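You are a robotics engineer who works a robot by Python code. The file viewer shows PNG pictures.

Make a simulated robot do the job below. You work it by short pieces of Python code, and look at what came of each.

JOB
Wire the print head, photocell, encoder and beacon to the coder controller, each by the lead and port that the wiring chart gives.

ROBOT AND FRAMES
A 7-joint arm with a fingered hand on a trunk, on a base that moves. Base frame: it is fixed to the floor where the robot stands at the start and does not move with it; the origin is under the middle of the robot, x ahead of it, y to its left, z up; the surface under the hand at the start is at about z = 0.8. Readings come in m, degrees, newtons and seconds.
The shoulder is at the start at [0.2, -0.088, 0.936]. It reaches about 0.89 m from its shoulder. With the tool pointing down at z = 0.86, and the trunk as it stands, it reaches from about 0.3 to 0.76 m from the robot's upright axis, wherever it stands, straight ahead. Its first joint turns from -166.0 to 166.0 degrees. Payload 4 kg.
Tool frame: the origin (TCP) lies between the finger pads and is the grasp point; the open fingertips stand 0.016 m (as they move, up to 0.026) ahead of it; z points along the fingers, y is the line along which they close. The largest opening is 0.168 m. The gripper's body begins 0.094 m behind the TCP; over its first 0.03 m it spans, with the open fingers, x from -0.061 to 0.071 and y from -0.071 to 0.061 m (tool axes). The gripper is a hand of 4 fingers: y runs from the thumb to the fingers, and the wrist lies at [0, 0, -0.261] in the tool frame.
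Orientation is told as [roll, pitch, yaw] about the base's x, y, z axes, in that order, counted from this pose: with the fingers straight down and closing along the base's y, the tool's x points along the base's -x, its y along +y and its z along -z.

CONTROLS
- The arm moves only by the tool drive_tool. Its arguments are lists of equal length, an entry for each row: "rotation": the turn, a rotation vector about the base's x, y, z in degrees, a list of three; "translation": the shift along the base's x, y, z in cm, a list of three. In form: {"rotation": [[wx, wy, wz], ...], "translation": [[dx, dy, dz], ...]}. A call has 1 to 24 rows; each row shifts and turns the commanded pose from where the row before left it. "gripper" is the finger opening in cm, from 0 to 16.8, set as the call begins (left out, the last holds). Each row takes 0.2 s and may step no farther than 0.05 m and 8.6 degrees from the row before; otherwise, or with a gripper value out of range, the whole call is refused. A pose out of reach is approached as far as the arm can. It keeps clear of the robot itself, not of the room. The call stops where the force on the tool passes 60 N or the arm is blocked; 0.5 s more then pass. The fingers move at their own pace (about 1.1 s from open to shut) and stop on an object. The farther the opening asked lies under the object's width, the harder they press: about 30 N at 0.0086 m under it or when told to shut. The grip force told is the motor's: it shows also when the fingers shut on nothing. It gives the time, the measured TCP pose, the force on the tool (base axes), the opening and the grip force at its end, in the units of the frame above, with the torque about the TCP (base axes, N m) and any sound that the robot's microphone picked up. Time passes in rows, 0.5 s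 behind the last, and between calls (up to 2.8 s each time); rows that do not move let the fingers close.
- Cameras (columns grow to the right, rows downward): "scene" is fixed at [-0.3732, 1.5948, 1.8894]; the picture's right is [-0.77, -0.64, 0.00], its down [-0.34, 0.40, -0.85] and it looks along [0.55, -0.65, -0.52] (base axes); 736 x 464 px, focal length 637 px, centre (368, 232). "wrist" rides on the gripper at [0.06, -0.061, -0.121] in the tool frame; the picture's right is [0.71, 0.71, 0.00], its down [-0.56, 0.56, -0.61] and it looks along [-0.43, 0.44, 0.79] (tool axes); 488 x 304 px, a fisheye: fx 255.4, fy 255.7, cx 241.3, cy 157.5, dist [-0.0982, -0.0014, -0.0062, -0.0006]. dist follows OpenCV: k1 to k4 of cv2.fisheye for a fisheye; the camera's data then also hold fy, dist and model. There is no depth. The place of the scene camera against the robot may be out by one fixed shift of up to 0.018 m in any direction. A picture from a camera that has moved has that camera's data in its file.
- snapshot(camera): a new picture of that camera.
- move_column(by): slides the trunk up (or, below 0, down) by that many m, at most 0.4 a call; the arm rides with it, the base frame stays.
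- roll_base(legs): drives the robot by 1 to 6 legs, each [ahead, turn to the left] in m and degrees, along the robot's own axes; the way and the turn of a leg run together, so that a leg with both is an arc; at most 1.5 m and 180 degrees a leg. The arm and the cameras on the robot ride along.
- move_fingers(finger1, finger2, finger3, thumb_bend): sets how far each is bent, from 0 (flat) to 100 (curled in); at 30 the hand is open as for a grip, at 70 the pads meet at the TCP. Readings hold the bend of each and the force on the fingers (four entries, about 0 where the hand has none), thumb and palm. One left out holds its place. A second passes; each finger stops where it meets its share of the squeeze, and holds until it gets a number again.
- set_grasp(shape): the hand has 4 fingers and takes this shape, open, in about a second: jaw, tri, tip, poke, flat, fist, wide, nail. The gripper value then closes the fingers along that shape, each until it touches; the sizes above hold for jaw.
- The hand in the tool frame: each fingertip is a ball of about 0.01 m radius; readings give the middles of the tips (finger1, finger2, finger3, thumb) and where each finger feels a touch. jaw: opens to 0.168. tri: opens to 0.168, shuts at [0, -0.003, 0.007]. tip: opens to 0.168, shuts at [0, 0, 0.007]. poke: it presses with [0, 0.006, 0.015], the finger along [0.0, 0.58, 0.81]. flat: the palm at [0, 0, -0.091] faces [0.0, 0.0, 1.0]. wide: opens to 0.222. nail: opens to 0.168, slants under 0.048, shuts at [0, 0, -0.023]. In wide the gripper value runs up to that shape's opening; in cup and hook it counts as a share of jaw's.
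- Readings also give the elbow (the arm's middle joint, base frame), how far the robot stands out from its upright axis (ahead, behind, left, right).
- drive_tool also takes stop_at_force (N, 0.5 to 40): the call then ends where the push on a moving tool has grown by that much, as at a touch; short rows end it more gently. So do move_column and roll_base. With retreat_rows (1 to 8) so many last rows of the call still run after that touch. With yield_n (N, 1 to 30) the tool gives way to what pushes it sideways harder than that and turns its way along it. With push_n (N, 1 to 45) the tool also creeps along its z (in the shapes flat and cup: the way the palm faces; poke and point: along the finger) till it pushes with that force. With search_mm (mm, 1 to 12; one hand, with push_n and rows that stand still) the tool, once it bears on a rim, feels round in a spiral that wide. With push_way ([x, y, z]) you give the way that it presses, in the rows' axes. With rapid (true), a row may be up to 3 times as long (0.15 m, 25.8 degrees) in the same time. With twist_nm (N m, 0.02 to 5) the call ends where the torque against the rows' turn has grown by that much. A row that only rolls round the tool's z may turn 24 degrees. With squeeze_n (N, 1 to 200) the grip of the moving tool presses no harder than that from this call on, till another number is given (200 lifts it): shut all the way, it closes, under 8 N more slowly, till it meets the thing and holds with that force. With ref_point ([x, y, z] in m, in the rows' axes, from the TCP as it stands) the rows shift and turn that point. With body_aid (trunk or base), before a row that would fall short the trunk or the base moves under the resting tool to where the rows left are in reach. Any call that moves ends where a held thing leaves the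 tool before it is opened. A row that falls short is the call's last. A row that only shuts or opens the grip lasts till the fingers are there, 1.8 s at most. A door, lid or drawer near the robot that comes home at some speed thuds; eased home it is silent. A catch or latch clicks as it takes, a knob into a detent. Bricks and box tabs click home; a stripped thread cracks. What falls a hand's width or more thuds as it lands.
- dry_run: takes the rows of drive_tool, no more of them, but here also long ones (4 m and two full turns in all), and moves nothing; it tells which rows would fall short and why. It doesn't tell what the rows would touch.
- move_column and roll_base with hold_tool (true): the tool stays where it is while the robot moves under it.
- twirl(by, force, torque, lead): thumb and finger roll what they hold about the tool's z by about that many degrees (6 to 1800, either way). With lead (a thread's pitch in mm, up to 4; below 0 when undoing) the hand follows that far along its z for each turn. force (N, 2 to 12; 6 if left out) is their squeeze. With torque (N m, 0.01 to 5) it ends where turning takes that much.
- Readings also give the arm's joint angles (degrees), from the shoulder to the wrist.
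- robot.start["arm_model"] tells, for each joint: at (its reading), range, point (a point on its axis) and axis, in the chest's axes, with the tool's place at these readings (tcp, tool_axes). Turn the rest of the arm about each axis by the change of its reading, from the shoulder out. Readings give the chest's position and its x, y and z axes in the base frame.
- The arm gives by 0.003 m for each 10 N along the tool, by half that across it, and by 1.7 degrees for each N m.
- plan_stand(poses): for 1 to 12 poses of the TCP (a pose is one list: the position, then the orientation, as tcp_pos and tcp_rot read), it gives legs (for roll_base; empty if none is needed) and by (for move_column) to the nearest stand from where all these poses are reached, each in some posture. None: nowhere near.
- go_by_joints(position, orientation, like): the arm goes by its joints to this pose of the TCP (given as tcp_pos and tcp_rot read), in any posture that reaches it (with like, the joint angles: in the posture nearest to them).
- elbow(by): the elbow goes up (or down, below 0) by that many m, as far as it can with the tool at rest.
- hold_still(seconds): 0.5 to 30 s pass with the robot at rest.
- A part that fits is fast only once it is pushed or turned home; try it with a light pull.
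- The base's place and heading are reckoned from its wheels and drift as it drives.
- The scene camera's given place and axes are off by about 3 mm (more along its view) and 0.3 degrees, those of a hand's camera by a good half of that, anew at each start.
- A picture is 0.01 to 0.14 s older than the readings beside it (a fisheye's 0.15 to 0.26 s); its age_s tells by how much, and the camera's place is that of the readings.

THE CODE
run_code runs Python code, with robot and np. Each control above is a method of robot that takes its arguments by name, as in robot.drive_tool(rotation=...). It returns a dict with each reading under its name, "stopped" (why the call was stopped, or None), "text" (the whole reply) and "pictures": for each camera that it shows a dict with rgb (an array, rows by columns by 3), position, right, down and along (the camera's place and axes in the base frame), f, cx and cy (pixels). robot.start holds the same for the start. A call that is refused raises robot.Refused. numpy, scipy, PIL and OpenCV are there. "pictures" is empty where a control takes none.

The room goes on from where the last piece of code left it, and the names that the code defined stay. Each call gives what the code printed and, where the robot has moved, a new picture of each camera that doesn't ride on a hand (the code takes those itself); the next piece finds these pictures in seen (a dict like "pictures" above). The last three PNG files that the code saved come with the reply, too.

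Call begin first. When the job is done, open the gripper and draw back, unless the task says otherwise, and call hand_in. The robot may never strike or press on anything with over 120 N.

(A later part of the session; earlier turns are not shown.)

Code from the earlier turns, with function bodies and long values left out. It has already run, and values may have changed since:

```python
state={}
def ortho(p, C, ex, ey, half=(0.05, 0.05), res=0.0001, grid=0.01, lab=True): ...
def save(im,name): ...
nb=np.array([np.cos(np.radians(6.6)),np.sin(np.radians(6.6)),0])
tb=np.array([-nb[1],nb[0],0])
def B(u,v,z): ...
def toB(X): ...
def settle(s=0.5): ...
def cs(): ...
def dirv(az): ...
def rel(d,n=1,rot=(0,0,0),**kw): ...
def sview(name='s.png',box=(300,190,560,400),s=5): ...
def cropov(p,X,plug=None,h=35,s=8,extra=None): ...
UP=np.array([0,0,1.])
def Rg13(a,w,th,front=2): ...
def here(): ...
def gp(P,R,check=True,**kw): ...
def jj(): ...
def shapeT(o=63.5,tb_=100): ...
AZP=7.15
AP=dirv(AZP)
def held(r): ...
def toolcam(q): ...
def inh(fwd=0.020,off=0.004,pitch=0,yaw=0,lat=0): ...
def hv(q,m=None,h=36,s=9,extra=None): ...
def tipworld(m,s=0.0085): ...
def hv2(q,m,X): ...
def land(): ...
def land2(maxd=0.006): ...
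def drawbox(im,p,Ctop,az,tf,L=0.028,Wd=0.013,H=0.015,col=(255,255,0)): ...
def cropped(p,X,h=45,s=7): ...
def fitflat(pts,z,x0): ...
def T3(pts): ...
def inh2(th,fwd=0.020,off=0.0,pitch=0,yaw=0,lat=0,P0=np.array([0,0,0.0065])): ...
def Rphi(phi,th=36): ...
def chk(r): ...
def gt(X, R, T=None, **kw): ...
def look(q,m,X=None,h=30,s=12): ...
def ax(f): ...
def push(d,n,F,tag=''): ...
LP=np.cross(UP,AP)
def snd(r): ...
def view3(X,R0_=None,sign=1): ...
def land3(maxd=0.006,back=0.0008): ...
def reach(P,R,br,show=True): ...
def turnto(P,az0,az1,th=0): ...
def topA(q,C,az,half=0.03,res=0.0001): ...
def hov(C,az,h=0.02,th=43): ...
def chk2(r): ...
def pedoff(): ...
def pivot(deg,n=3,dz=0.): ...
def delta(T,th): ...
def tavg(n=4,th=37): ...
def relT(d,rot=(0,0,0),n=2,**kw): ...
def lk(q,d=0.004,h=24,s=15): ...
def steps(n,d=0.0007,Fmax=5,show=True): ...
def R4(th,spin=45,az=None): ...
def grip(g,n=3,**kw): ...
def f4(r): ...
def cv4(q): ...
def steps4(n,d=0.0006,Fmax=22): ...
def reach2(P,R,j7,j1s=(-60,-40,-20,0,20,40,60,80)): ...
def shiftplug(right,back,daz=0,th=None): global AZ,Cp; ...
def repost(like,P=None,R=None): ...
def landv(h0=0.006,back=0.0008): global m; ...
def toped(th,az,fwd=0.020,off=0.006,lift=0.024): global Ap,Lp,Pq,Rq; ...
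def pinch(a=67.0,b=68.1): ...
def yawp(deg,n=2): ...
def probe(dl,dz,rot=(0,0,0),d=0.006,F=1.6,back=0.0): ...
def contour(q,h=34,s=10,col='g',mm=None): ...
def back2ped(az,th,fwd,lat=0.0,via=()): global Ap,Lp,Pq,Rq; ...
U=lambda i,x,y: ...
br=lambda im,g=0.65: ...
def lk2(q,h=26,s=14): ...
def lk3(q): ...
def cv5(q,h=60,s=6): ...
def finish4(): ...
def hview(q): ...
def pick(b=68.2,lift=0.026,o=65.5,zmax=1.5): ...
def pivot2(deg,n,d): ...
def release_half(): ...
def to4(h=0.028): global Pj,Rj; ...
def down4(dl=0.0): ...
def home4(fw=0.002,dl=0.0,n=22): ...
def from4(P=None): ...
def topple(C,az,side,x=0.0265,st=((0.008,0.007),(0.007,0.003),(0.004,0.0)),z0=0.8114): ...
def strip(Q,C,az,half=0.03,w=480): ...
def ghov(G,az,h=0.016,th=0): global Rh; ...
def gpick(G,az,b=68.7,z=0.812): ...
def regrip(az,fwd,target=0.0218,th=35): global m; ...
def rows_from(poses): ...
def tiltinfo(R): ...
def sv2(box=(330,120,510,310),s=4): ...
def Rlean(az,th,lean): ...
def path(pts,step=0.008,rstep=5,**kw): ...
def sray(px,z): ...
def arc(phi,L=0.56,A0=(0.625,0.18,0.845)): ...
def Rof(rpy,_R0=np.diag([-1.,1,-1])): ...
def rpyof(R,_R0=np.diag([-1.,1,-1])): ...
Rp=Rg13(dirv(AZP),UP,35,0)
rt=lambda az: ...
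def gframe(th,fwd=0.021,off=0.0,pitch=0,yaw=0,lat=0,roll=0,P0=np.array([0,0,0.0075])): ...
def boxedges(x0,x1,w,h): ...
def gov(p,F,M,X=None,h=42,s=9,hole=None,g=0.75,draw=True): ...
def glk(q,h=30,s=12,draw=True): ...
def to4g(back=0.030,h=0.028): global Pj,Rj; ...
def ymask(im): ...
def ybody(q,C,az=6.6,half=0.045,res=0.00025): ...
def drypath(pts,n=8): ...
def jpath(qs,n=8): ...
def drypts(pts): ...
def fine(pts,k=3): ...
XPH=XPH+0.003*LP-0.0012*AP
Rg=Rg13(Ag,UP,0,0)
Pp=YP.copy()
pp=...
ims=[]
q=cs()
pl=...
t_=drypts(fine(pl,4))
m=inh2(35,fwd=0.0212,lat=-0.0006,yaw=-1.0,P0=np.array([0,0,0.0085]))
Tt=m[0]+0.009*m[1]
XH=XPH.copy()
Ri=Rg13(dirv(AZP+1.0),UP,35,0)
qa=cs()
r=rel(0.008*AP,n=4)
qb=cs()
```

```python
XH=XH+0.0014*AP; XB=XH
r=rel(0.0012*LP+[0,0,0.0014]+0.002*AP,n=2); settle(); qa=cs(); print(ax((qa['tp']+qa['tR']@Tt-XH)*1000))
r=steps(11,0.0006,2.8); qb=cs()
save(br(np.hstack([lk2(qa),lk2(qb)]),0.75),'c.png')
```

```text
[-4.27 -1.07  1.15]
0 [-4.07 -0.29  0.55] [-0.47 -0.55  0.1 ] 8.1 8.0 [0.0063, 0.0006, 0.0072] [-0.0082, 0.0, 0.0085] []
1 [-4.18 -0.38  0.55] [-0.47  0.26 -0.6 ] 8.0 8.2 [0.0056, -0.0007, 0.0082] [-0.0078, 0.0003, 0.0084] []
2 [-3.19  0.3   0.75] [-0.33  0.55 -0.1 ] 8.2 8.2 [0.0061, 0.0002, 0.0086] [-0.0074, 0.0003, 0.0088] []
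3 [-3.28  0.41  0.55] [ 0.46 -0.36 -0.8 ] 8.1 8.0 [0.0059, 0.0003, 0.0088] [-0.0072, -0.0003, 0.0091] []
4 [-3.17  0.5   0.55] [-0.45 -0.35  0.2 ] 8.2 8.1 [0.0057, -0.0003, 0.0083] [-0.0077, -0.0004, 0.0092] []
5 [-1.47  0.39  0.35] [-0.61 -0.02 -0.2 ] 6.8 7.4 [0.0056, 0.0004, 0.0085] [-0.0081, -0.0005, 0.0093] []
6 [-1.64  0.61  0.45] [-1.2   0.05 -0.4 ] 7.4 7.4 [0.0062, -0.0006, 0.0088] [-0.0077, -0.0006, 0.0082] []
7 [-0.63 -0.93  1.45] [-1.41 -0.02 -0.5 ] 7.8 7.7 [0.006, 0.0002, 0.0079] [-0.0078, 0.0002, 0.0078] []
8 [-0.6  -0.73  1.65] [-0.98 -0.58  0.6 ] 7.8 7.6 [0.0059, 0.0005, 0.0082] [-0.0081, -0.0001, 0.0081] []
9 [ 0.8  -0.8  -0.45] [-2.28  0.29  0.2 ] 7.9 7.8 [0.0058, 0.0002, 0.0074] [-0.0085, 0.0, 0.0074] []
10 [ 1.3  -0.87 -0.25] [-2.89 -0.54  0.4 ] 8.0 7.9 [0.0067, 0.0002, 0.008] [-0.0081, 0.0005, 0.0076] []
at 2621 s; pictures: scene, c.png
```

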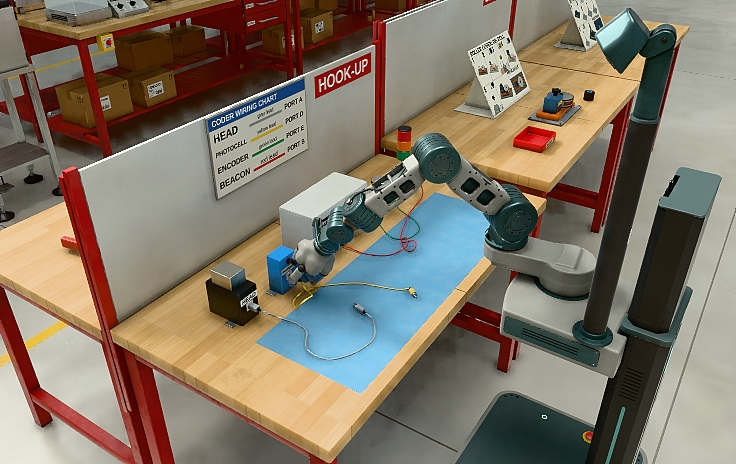

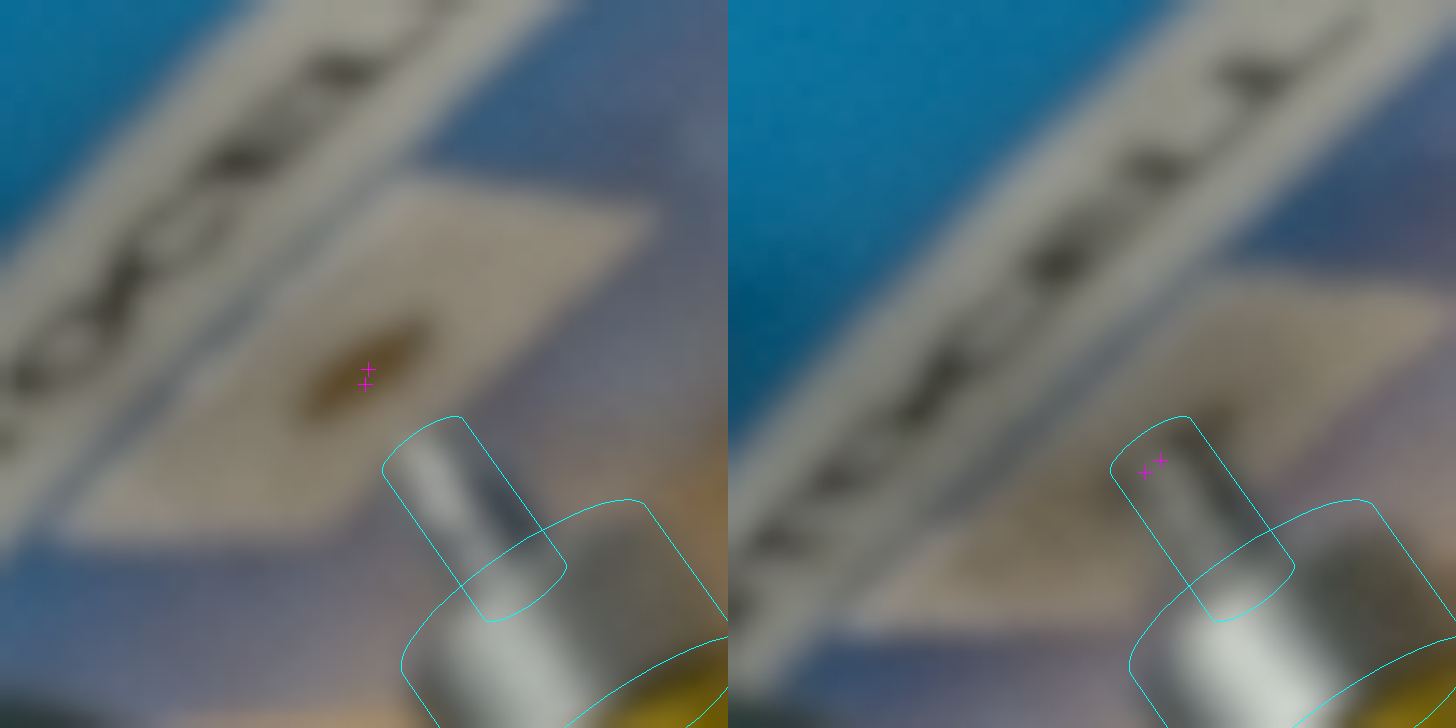

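```python
r=steps(12,0.0005,6.3); r=settle(); print(ax(r['mean force'])); q=cs(); lk3(q)
```

```text
0 [ 1.69 -0.11  0.25] [-2.54  0.62  0.1 ] 8.1 7.9 [0.006, 0.0001, 0.0081] [-0.0086, -0.0004, 0.0081] []
1 [ 1.78 -0.22  0.15] [-3.4   0.22  0.2 ] 8.1 8.1 [0.0066, 0.0, 0.0083] [-0.0079, 0.0011, 0.0075] []
2 [ 2.66 -0.41 -0.81] [-5.07 -0.27  0.7 ] 8.7 8.2 [0.0058, 0.0004, 0.0068] [-0.0075, -0.0004, 0.0077] []
3 [ 2.66 -0.41 -0.71] [-3.63  0.76 -0.8 ] 8.6 8.2 [0.0063, 0.0001, 0.0079] [-0.0081, 0.0001, 0.0073] []
4 [ 2.66 -0.41 -0.71] [-3.31  0.11  0.7 ] 8.6 8.1 [0.0055, -0.0002, 0.0078] [-0.008, -0.0003, 0.0073] []
5 [ 3.12  0.04 -0.81] [-5.41 -0.53 -0.6 ] 9.2 8.2 [0.0061, 0.0002, 0.0078] [-0.0081, 0.0001, 0.0077] []
6 [3.94 0.14 0.99] [-5.23  0.86  0.1 ] 9.2 8.5 [0.0061, -0.0003, 0.0079] [-0.0091, 0.0003, 0.0075] []
7 [3.94 0.14 0.99] [-5.69 -0.39 -0.1 ] 9.3 8.4 [0.0057, -0.0004, 0.0084] [-0.0082, -0.0003, 0.0075] []
8 [ 5.7  -0.48 -0.48] [-2.7   0.94  0.8 ] 2.5 2.7 [0.0075, -0.0007, 0.0078] [-0.007, 0.0003, 0.0085] []
9 [ 5.84 -0.97 -0.14] [-2.64 -0.98  0.1 ] 6.7 5.8 [0.0082, 0.0, 0.0082] [-0.0061, 0.0004, 0.0076] []
10 [ 6.   -0.42 -0.14] [-1.62 -0.1  -0.3 ] 2.8 2.5 [0.0076, -0.0001, 0.0081] [-0.0062, -0.0006, 0.0082] []
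11 [ 7.08  0.21 -0.44] [-2.08 -0.54  0.  ] 3.5 2.9 [0.0069, -0.0002, 0.0089] [-0.0074, 0.0008, 0.0083] []
[-2.57 -0.86 -0.36]
at 2628 s; pictures: scene, c.png
```

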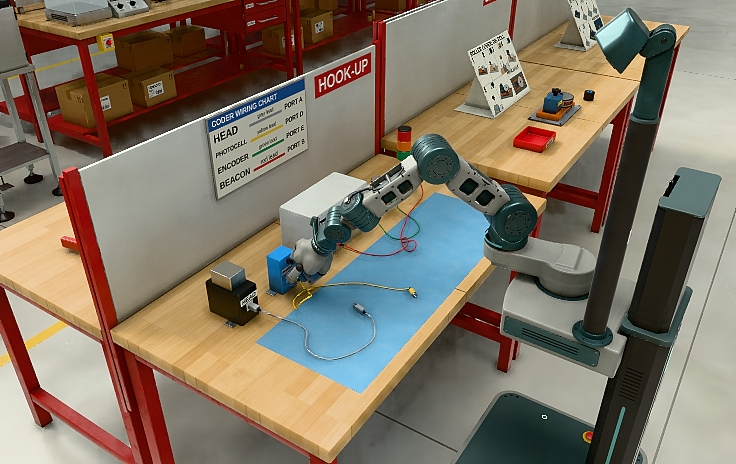

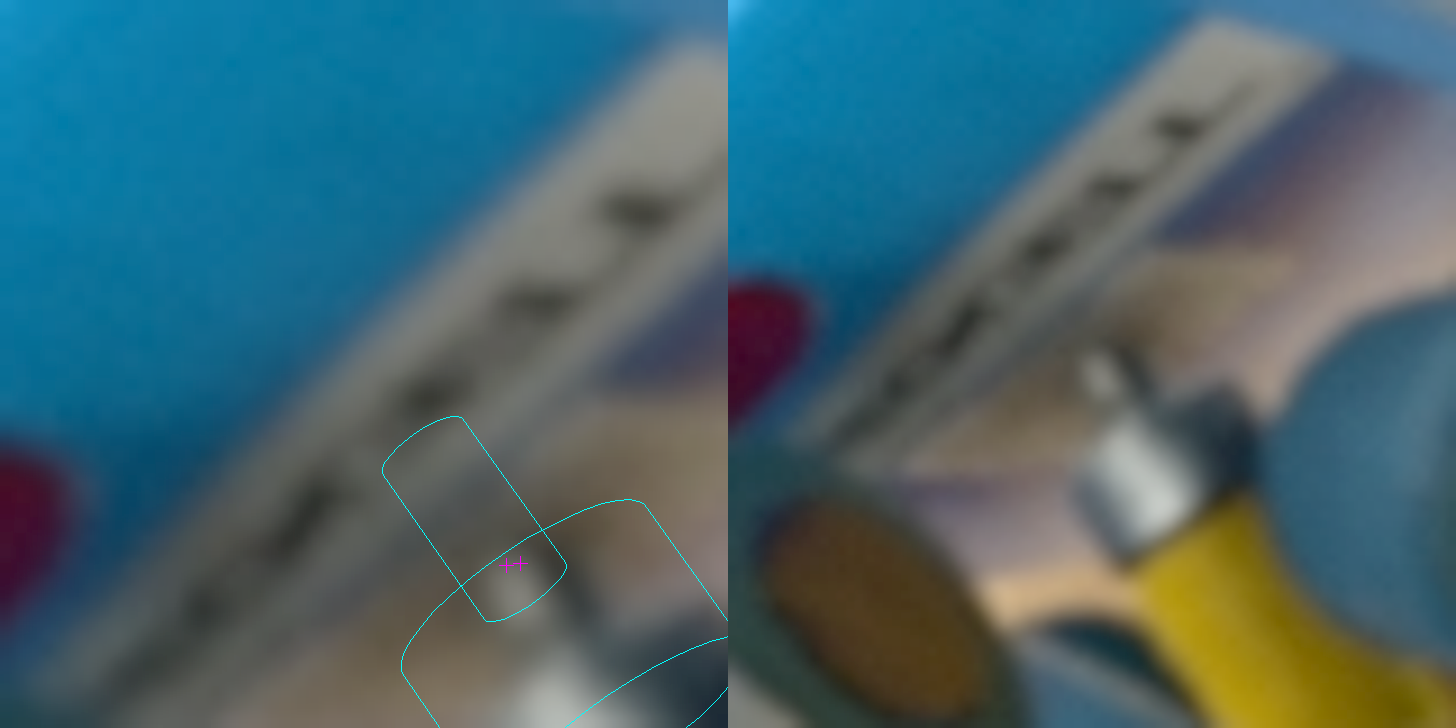

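```python
qb=release_half()
save(np.hstack([cv5(qb),br(cropov(qb,XH-0.015*AP,None,h=40,s=9),0.8)]),'c.png')
```

```text
[-1.48 -1.33 -0.9 ]
t=2629.0 f1=(26.4,6.6) f3=(-25.6,6.6) F=0.0,0.1 oth=0.2,0.0 grip=0.0 ext=[-0.2, -0.3, 0.0] touch=None,None
at 2631 s; pictures: scene, c.png
```

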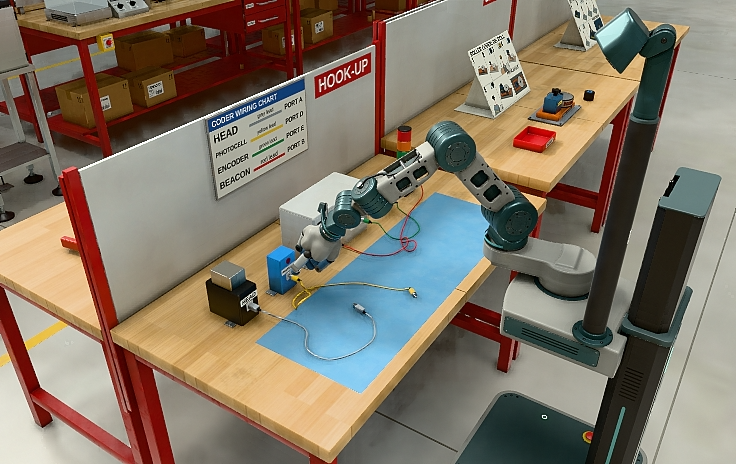

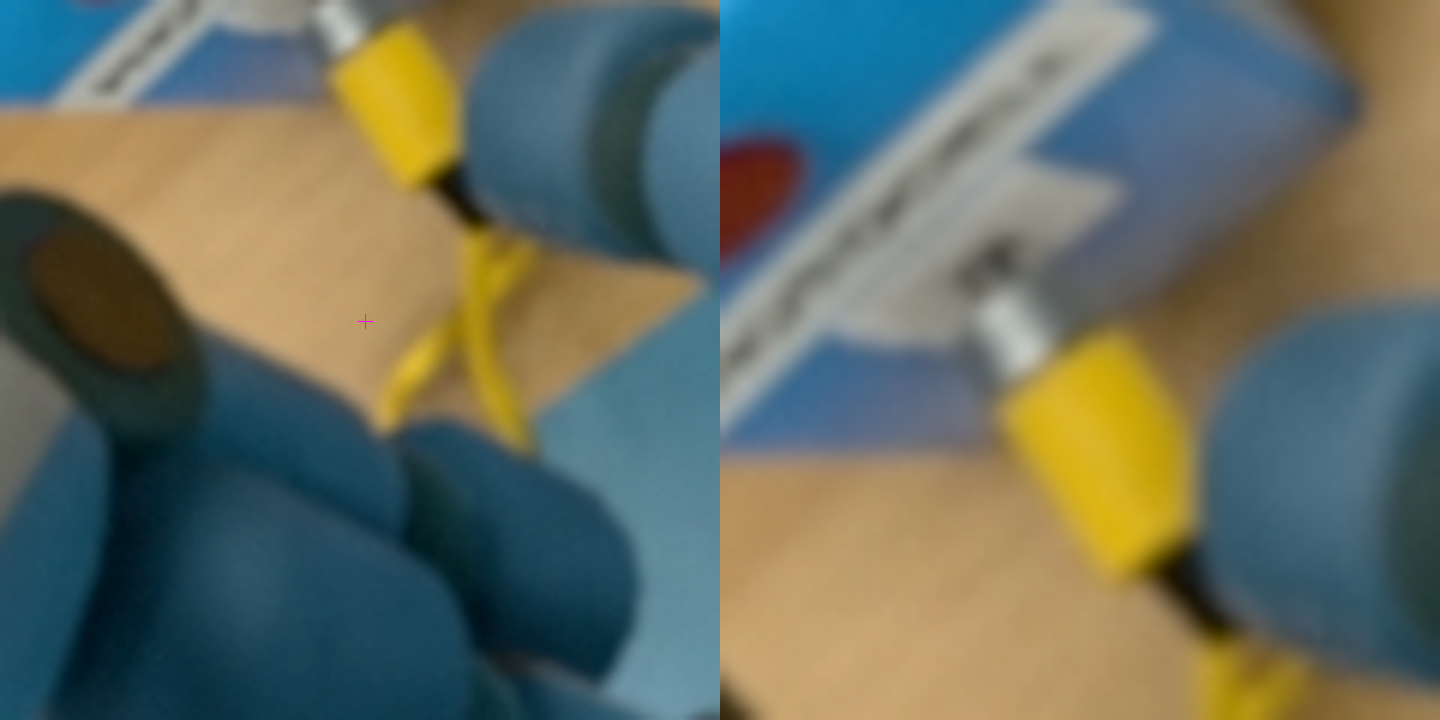

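```python
q=to4()
c=toolcam(q); a_t=state['R'].T@AP; mm=(state['R'].T@(XH-0.0053*AP-state['p']),a_t)
save(np.hstack([cv5(q),br(cropov(q,XH-0.015*AP,(XH-0.0053*AP,AP),h=40,s=9),0.8)]),'c.png')
```

```text
J [-15.1, -55.7, 43.7, 121.1, 69.8, -14.0, -155.3] elbow [0.2842, 0.5174, 1.2381] pinchB [0.6984 0.5525 0.9504]
t 2647.1 w 0.0348 g 0.1 F [0.0, 0.0, 0.1, 0.0, 0.1, 0.1] ext [-0.29  0.29  0.22] tips [[28, 0, 7], [0, 28, 8], [-28, 0, 7], [0, -26, 7]] touch [] 
J [-14.6, -48.3, 60.5, 106.3, 67.5, -21.9, -156.3] elbow [0.3272, 0.5439, 1.1711] pinchB [0.7485 0.5536 0.8752]
at 2647 s; pictures: scene, c.png
```

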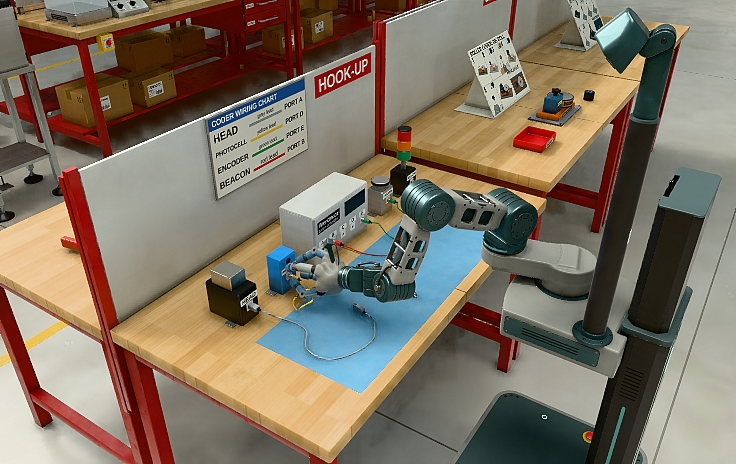

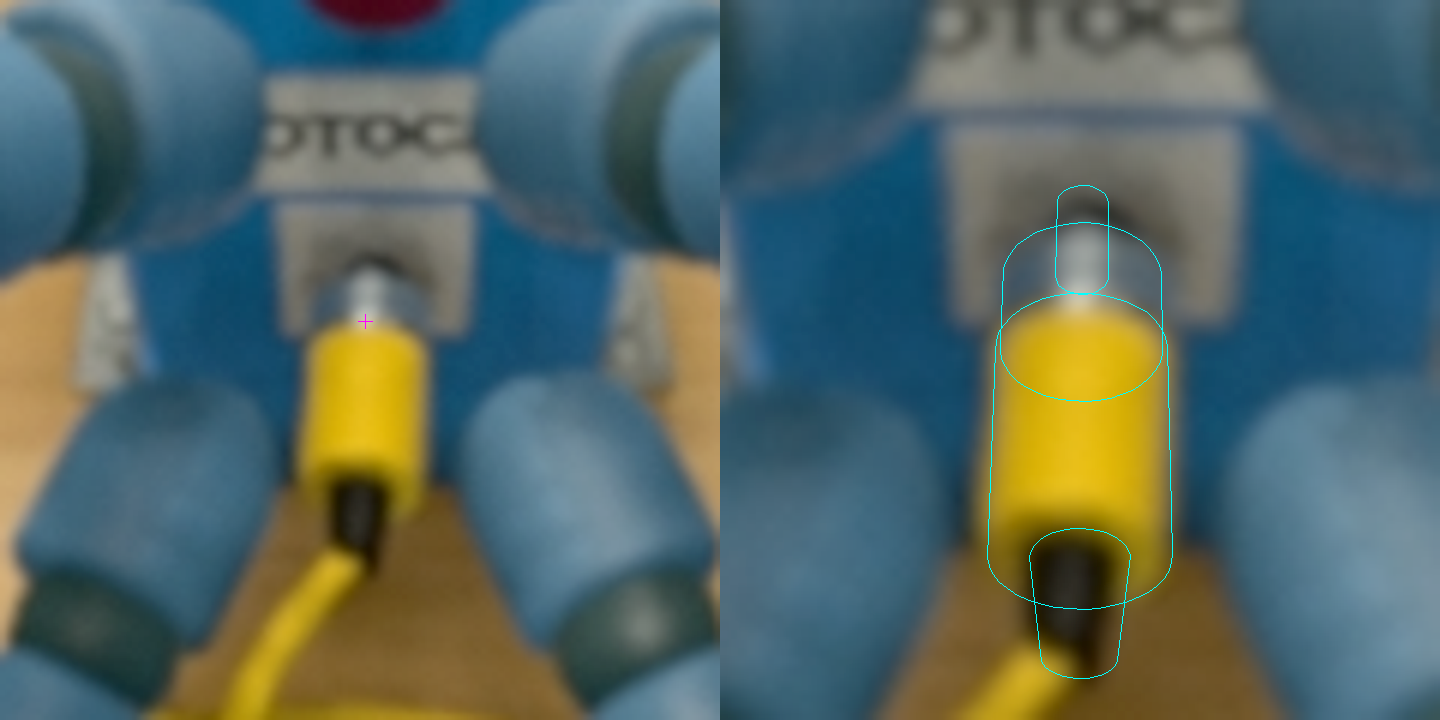

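```python
down4(0.0)
```

```text
t 2649.1 w 0.0348 g 0.1 F [0.0, 0.0, 0.1, 0.0, 0.1, 0.0] ext [ 0.15  0.38 -0.3 ] tips [[28, 0, 7], [0, 28, 8], [-28, 0, 7], [0, -26, 7]] touch [] 
t 2650.7 w 0.0348 g 0.1 F [0.0, 0.1, 0.0, 0.0, 0.0, 0.0] ext [-0.92  0.72  0.  ] tips [[28, 0, 7], [0, 28, 8], [-28, 0, 7], [0, -26, 7]] touch [] 
[-0.23 -0.4  -0.85]
J [-15.3, -47.5, 66.3, 103.0, 68.4, -22.9, -153.8] elbow [0.3292, 0.5558, 1.1463] pinchB [0.7485 0.5533 0.8481]
at 2651 s; pictures: scene, c.png
```

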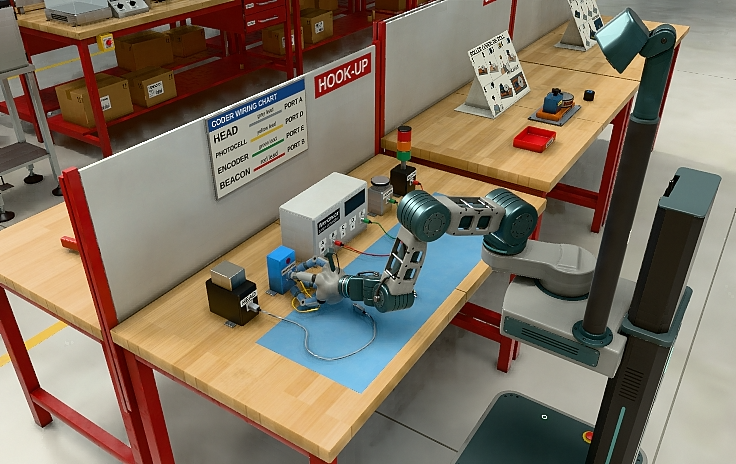

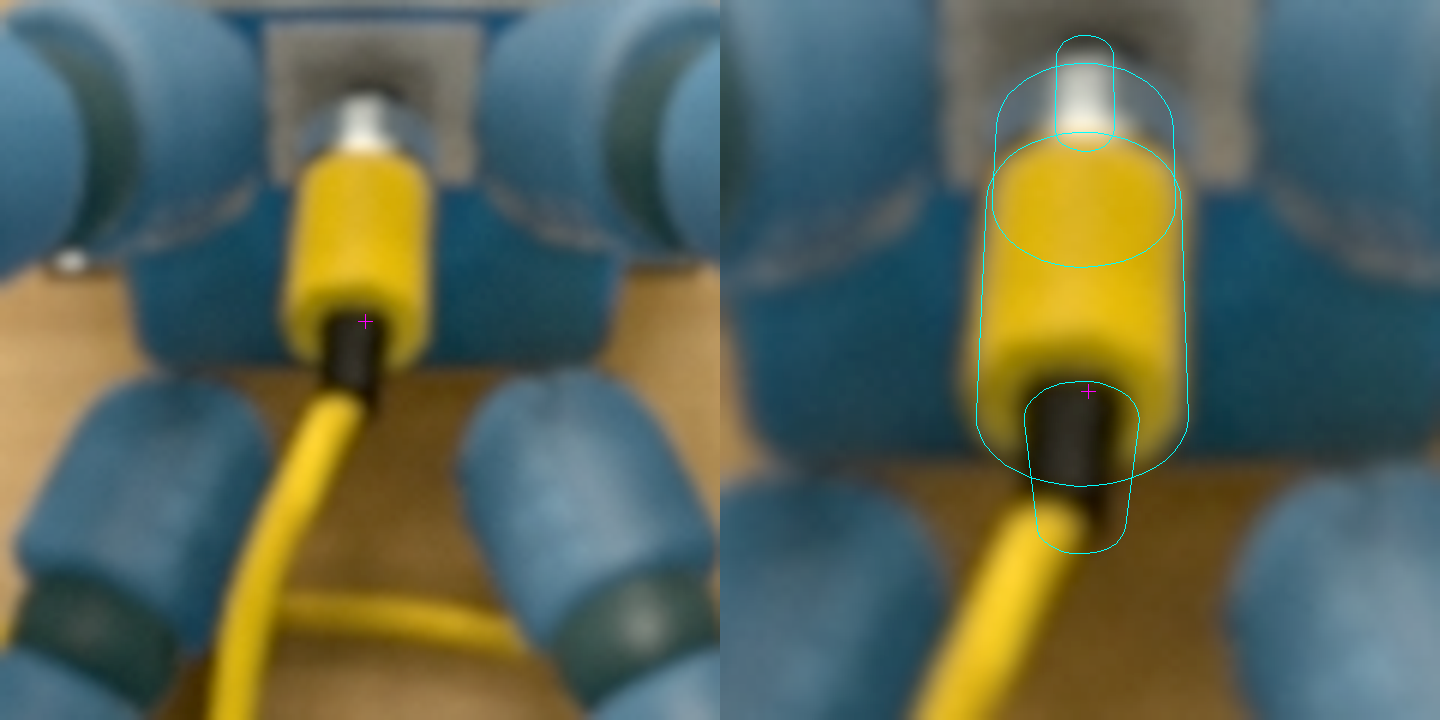

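```python
heard=home4(fw=0.002,dl=0.4); print('heard',heard)
if heard: finish4()
```

```text
t 2653.3 w 0.0094 g 12.7 F [11.1, 12.5, 10.7, 0.0, 14.4, 0.0] ext [0.76 0.03 0.72] tips [[15, 0, 6], [-1, 14, 7], [-14, 1, 7], [0, -13, 7]] touch [[8, 0, 7], [0, 8, 5], [-8, 1, 5], [0, -7, 8]] 
t 2653.8 w 0.0093 g 11.9 F [10.6, 11.7, 10.2, 0.1, 13.8, 0.0] ext [1.93 0.17 1.76] tips [[15, 0, 6], [-1, 14, 7], [-14, 1, 7], [0, -13, 7]] touch [[8, 0, 7], [0, 8, 5], [-7, -1, 4], [0, -7, 8]] 
0 [-28.15  -0.67   0.26] [ 0.24 -1.34  1.1 ] [10.1, 11.5, 9.8, 0.1, 13.5, 0.0] []
1 [-28.11  -0.38   0.45] [-1.8  -0.68  0.6 ] [10.3, 11.3, 10.1, 0.1, 12.7, 0.0] []
2 [-28.    -0.29   0.55] [-3.58 -0.46  1.1 ] [10.4, 11.3, 9.7, 0.0, 12.7, 0.1] []
3 [-28.71   1.34  -0.86] [-4.01 -1.41  1.2 ] [10.6, 11.4, 9.4, 0.0, 12.5, 0.1] []
4 [-28.71   1.34  -0.86] [-4.74 -0.01  1.9 ] [10.4, 11.3, 9.4, 0.0, 12.5, 0.0] []
5 [-28.59   1.43  -0.86] [-6.65 -0.78  0.4 ] [10.6, 11.3, 9.5, 0.0, 12.6, 0.0] []
6 [-28.27   1.57  -0.65] [-7.32 -2.11  0.5 ] [10.6, 11.5, 9.4, 0.0, 12.6, 0.0] []
7 [-27.66   1.59   0.55] [-8.91 -0.29  2.2 ] [11.4, 11.5, 9.5, 0.0, 13.2, 0.1] []
8 [-26.29   1.32   0.15] [-10.42  -1.92   1.6 ] [11.5, 11.6, 9.8, 0.0, 12.8, 0.0] []
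9 [-25.96   1.48   0.35] [-10.73  -1.98   1.2 ] [11.4, 11.8, 9.7, 0.0, 12.8, 0.1] []
10 [-25.99   2.09   0.24] [-11.97  -0.61   0.4 ] [11.4, 11.8, 9.9, 0.0, 12.8, 0.2] []
11 [-25.79   2.07  -0.26] [-12.53  -0.24  -0.2 ] [12.0, 11.8, 9.9, 0.1, 13.4, 0.0] []
12 [-22.48   1.14  -0.25] [-9.01 -1.09  0.4 ] [11.3, 11.6, 9.6, 0.1, 12.9, 0.1] ['heard: snap']
heard True
0 [-22.29   1.03  -0.15] [-8.47 -0.85  1.6 ] [11.3, 11.7, 9.6, 0.0, 12.6, 0.0] []
1 [-22.38   1.16  -0.45] [-8.71 -1.93  1.9 ] [12.1, 11.7, 9.6, 0.0, 12.9, 0.1] []
2 [-22.27   1.23  -0.15] [-11.    -2.55   0.8 ] [11.8, 12.1, 9.7, 0.0, 12.5, 0.0] []
3 [-22.27   1.22  -0.16] [-10.22  -2.75   0.8 ] [11.9, 12.1, 9.6, 0.1, 12.6, 0.1] []
4 [-22.18   1.11  -0.26] [-11.45  -2.09   1.4 ] [12.3, 12.0, 9.4, 0.1, 13.0, 0.1] []
5 [-21.97   1.18  -0.26] [-13.97  -3.69   1.9 ] [12.8, 12.3, 9.5, 0.0, 13.3, 0.0] []
6 [-21.97   1.18  -0.26] [-14.14  -2.66   2.1 ] [12.9, 12.2, 9.5, 0.1, 13.2, 0.0] []
7 [-21.86   1.27  -0.26] [-16.65  -4.16   2.2 ] [13.5, 12.6, 9.5, 0.1, 13.5, 0.0] []
pull [-22.77   1.21  -0.22] [-0.71 -0.01  1.9 ] ["joints allow a turn about the tool's z of: [360.0, -10.0]"]
pull [-22.89   1.03  -0.12] [2.18 0.53 1.2 ] ["joints allow a turn about the tool's z of: [360.0, -10.0]"]
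pull [-23.     0.95  -0.12] [2.85 0.25 1.3 ] ["joints allow a turn about the tool's z of: [360.0, -10.0]"]
mean [2.28 0.48 1.56]
t 2668.5 w 0.0361 g 0.0 F [0.0, 0.1, 0.0, 0.1, 0.0, 0.1] ext [0.9  0.13 0.67] tips [[28, 0, 7], [0, 29, 7], [-27, 0, 7], [0, -28, 7]] touch [] 
t 2672.2 w 0.0361 g 0.1 F [0.0, 0.1, 0.0, 0.0, 0.0, 0.0] ext [ 0.3  -0.04 -0.5 ] tips [[28, 0, 7], [0, 29, 7], [-27, 0, 7], [0, -28, 7]] touch []
at 2673 s; pictures: scene, c.png
```

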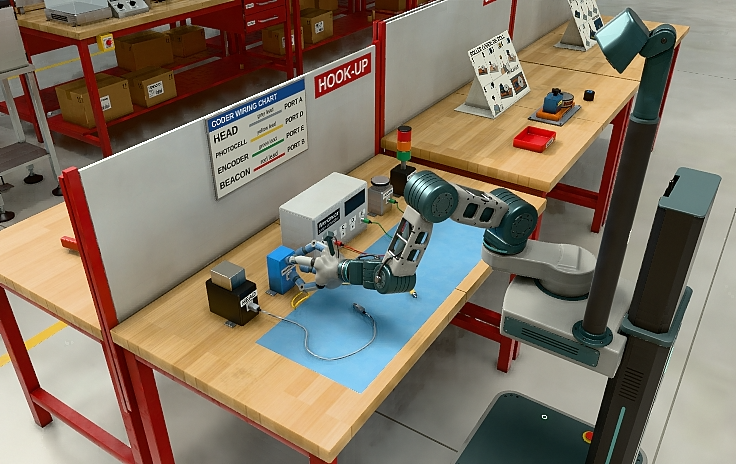

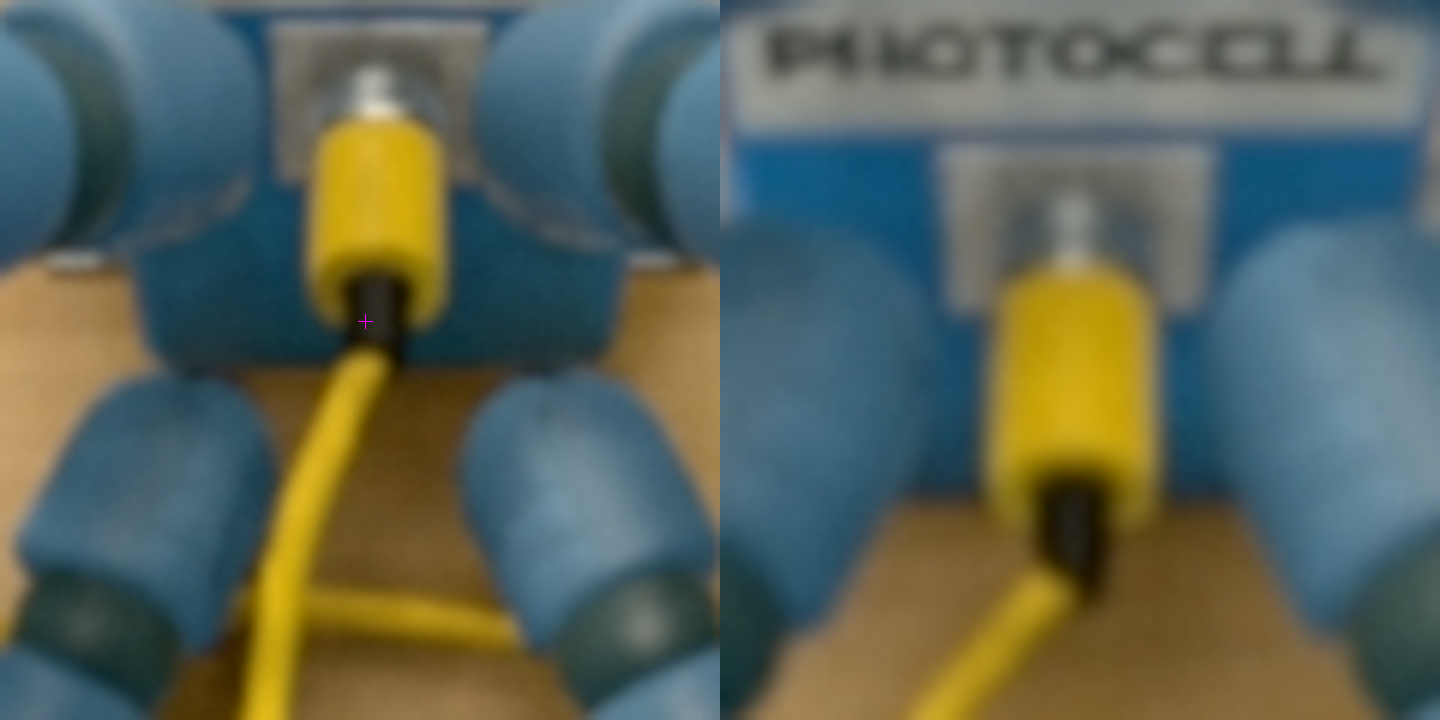

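```python
from4()
gp(B(0.62,0.50,0.98),Rg13(dirv(AZP-25),UP,30,0)); grip(3.6,squeeze_n=200); shapeT(65); jj()
```

```text
[65.0, 100.0, 65.0, 99.0] [0.0, 0.0, 0.0, 0.1, 0.1, 0.0] [[0.0202, 0.0, 0.0065], [-0.0001, -0.0189, -0.0535], [-0.0216, -0.0005, 0.0062], [-0.0002, 0.0213, -0.0212]] 0.0255 0.1
J [-13.6, -46.4, 15.9, 105.9, 45.9, 45.2, -131.8] elbow [0.2841, 0.4077, 1.3196] pinchB [0.6198 0.5005 0.9803]
at 2687 s; pictures: scene
```

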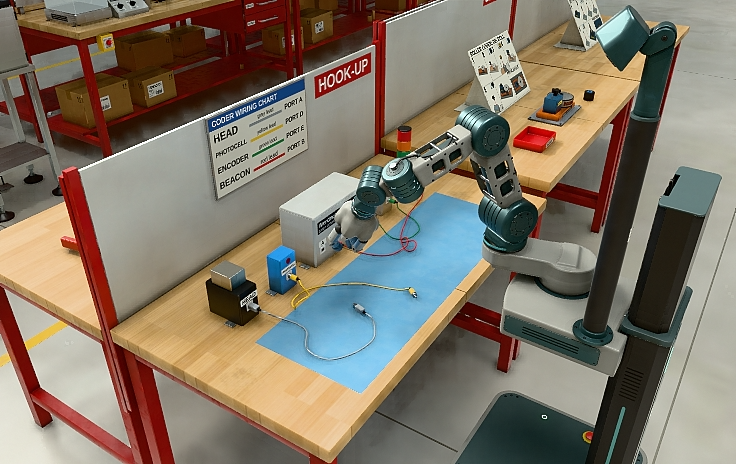

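```python
gp(B(0.57,0.46,0.98),Rg13(dirv(AZP-25),UP,10,0)); settle(); jj(); q=cs()
sc=robot.snapshot(camera='scene')['pictures']['scene']
a=ortho(sc,B(0.58,0.45,0.805),-tb,-nb,half=(0.36,0.24),res=0.0005,grid=0.05)
save(a,'a.png')
b=ortho(q,B(0.58,0.45,0.805),-tb,-nb,half=(0.36,0.24),res=0.0005,grid=0.05)
save(b,'b.png')
```

```text
J [-2.7, -43.6, 6.6, 109.1, 18.0, 59.7, -125.1] elbow [0.2904, 0.3342, 1.3334] pinchB [0.5699 0.4601 0.9798]
at 2688 s; pictures: scene, a.png, b.png
```

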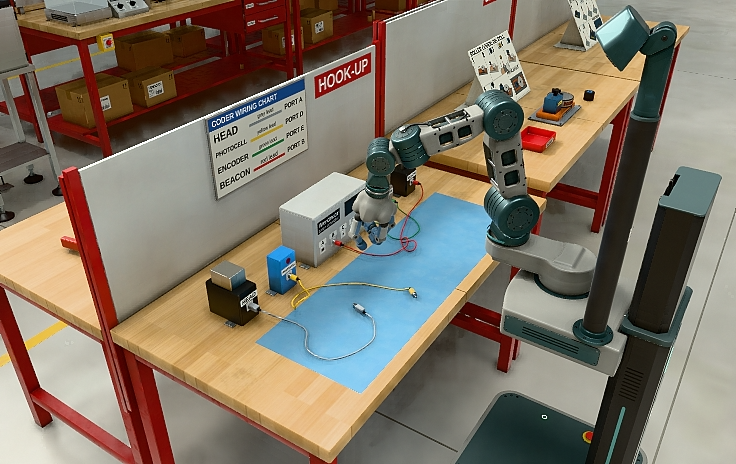

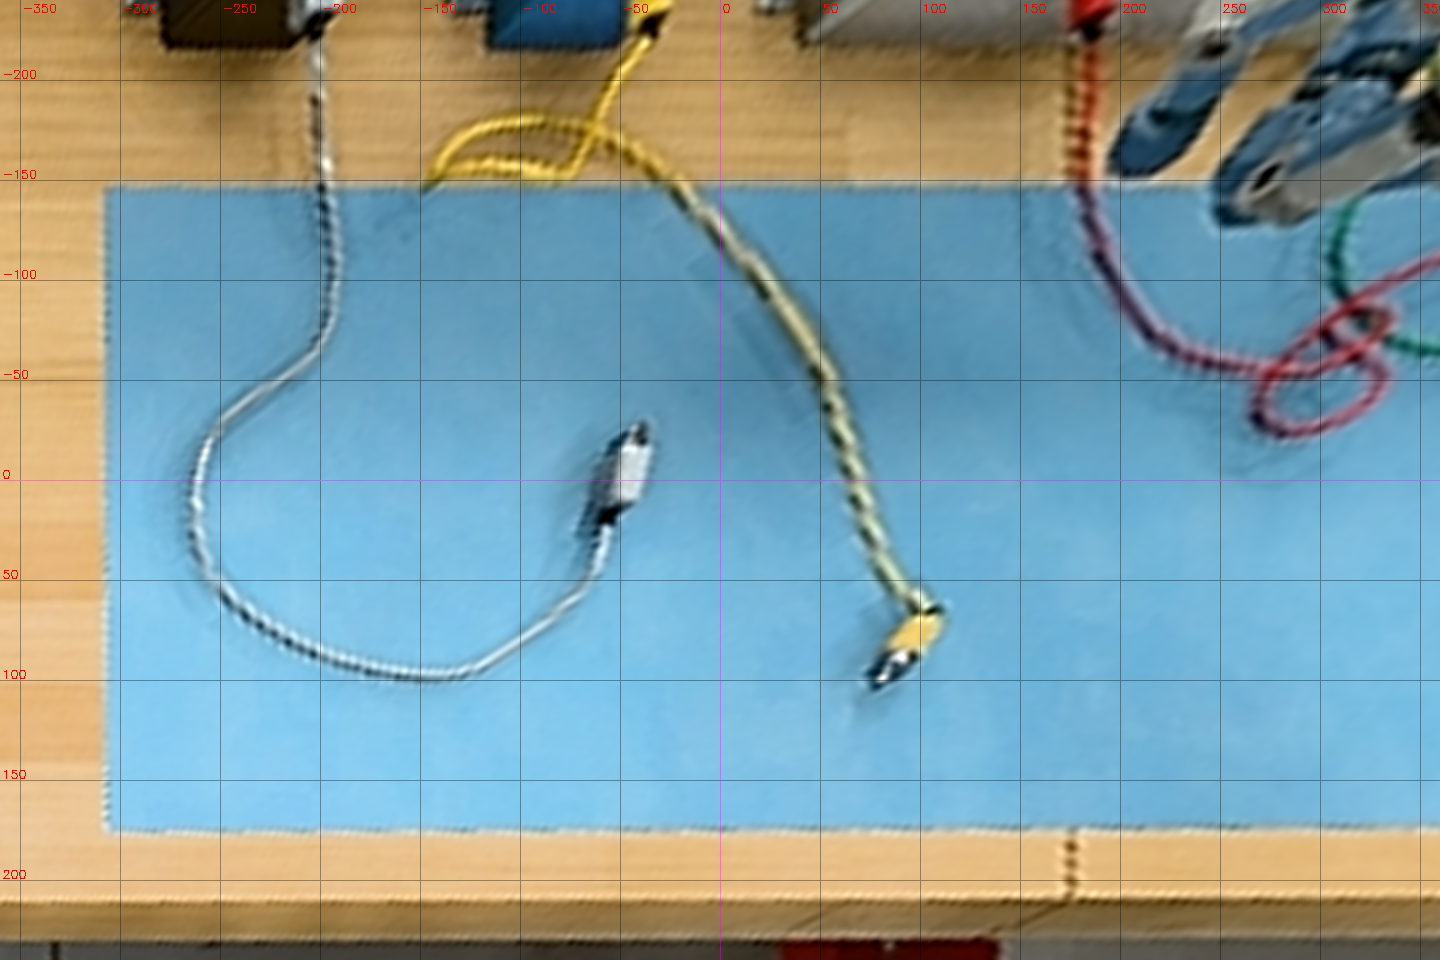

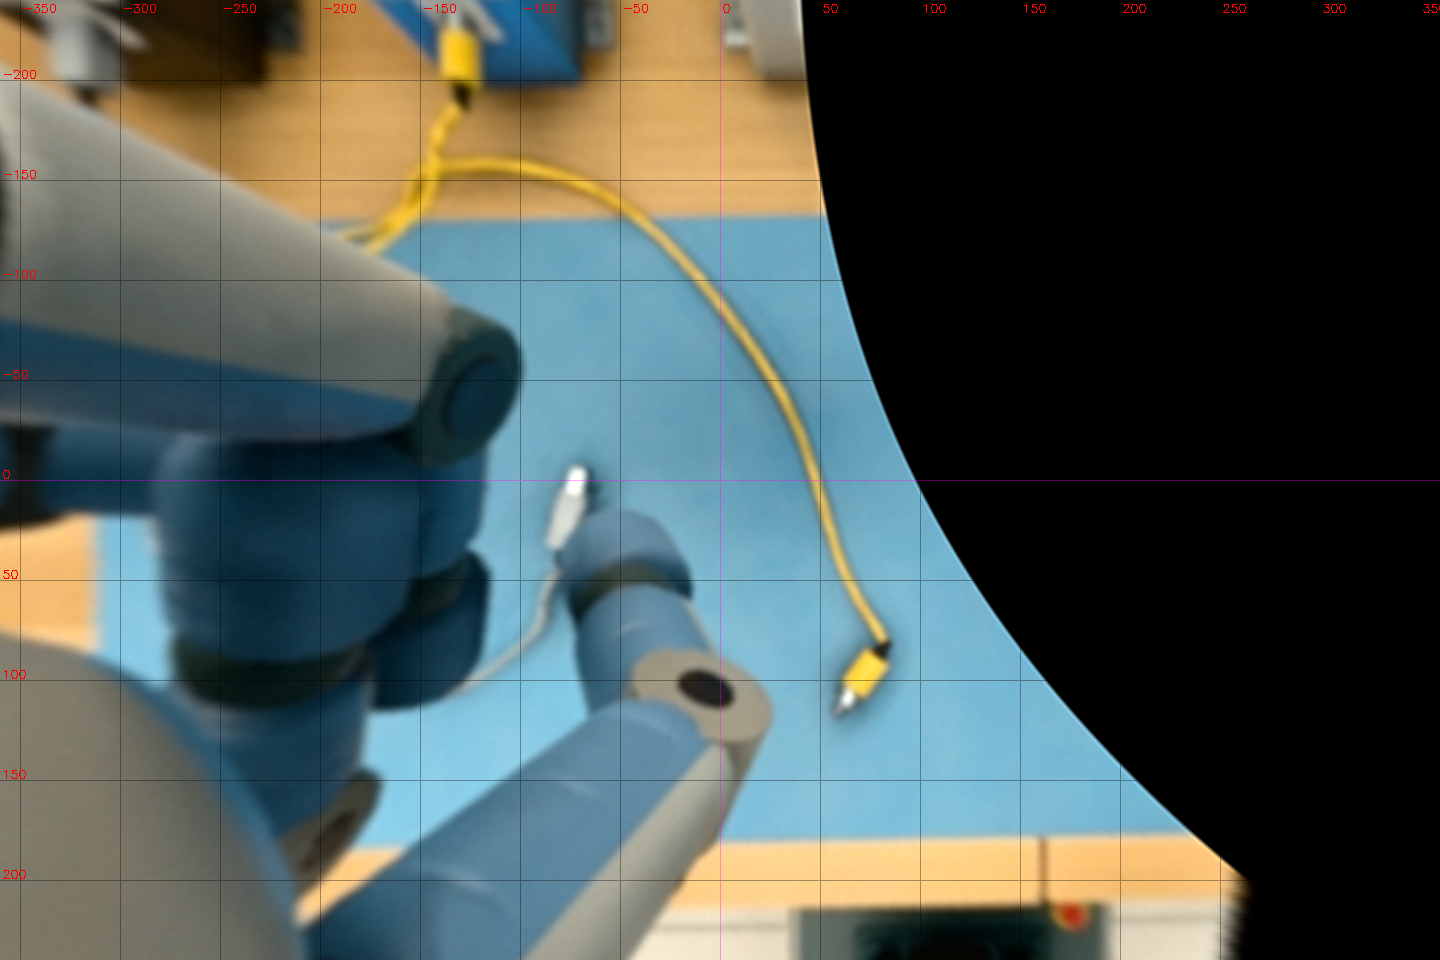

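```python
am=robot.start['arm_model']
print([ (j['range']) for j in am['joints']] if 'joints' in am else am)
CY=B(0.481,0.380,0.807)
Ph=B(0.52,0.40,0.93)
pts=[(Ph,Rg13(dirv(a),UP,0,0)) for a in (342,280,220,151)]
print(drypts(pts+[(CY+[0,0,0.004],Rg13(dirv(151),UP,0,0))]))
```

```text
{'at': [32.21, -77.01, -7.83, 72.58, -0.04, 115.16, -45.17], 'range': [[-164.0, 164.0], [-135.0, 135.0], [-84.0, 118.0], [2.0, 147.0], [-84.0, 84.0], [-115.0, 115.0], [-172.0, 172.0]], 'point': [[0.06, 0.0, -0.1597], [0.2004, -0.0885, -0.0797], [0.2004, -0.0885, 0.0001], [0.2004, -0.0886, 0.2648], [0.3252, 0.0354, 0.3875], [0.3733, 0.0831, 0.4195], [0.3734, 0.0832, 0.3495]], 'axis': [[0.0, 0.0, -1.0], [0.0, 0.0, -1.0], [-0.7046, 0.7096, 0.0], [-0.7046, 0.7096, 0.0], [0.3027, 0.3006, -0.9044], [-0.705, 0.7092, -0.0002], [0.0013, 0.0009, -1.0]], 'slides': [False, False, False, False, False, False, False], 'tcp': [0.3736, 0.0834, 0.1587], 'tool_axes': [[-1.0, 0.0, -0.0013], [0.0, 1.0, 0.0009], [0.0013, 0.0009, -1.0]]}
every row is in reach
at 2688 s; pictures: scene
```

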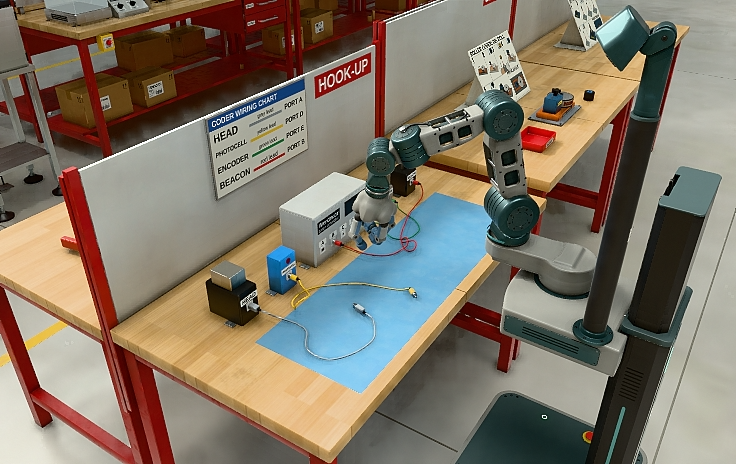

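```python
turnto(Ph,342,151)
q=hov(CY,151,h=0.016,th=1)
```

```text
J [-19.9, -2.1, -3.5, 130.8, -0.1, 52.8, 58.0] elbow [0.2501, 0.3343, 1.3431] pinchB [0.5195 0.4003 0.9302]
J [-18.8, -1.7, 7.2, 145.8, -0.9, 27.7, 56.5] elbow [0.2965, 0.3559, 1.333] pinchB [0.4818 0.3804 0.8268]
t=2698.3 f1=(20.2,6.5) f3=(-21.6,6.2) F=0.0,0.1 oth=0.0,0.0 grip=0.1 ext=[0.6, 0.9, 0.2] touch=None,None
at 2698 s; pictures: scene, c.png
```

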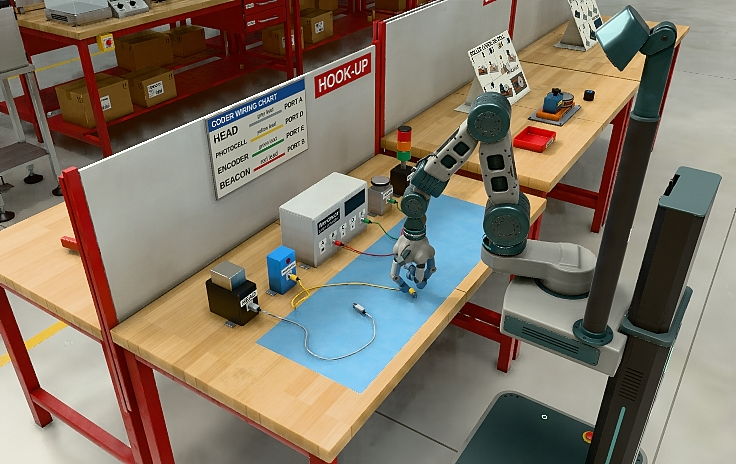

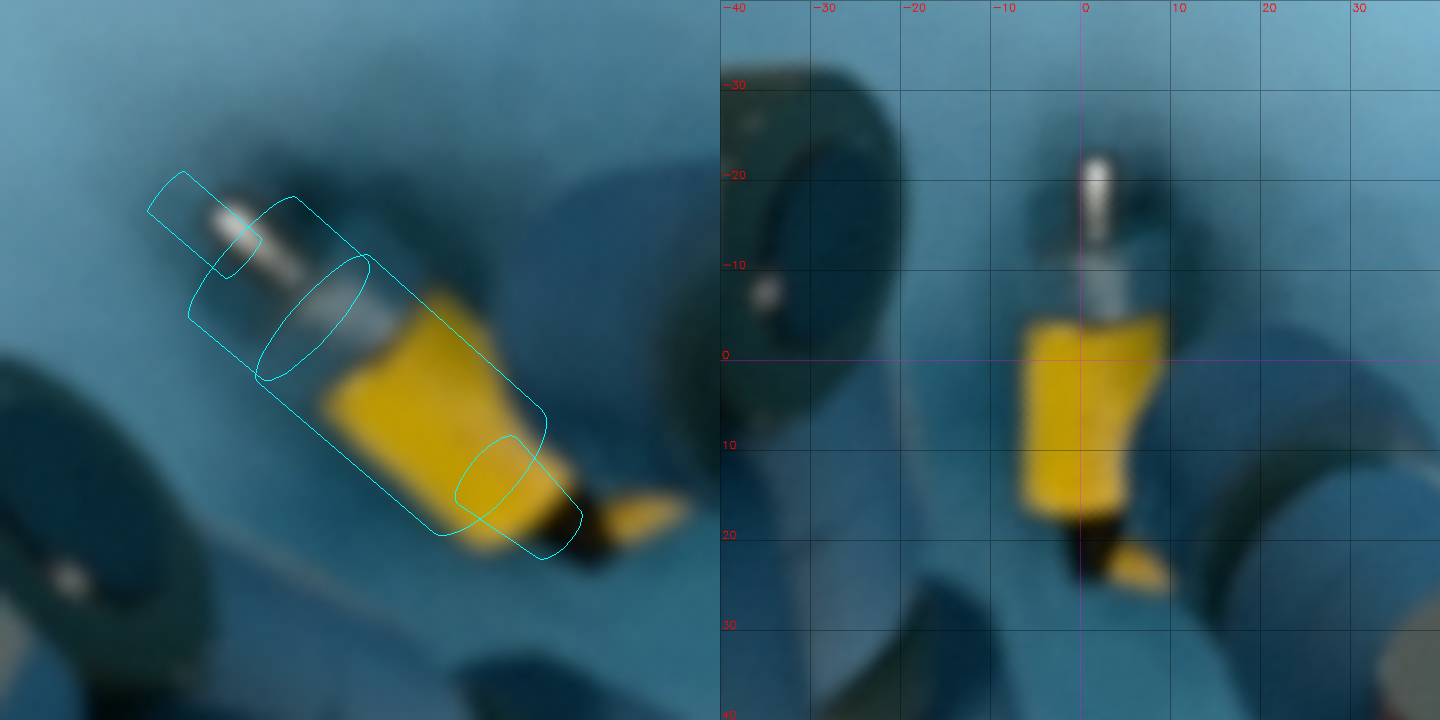

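```python
print(shiftplug(1.5,5.3,-1.0))
print(drypts([(Pp+[0,0,0.012],Rg),(Pp-[0,0,0.002],Rg)]))
gp(Pp+[0,0,0.012],Rg,step=0.008); settle(); jj(); q=cs(); hview(q)
```

```text
(np.float64(150.0), np.float64(1.0))
every row is in reach
J [-17.7, -1.1, 8.7, 145.2, -1.5, 26.6, 56.4] elbow [0.3056, 0.3568, 1.3297] pinchB [0.4888 0.3751 0.8221]
at 2699 s; pictures: scene, c.png
```

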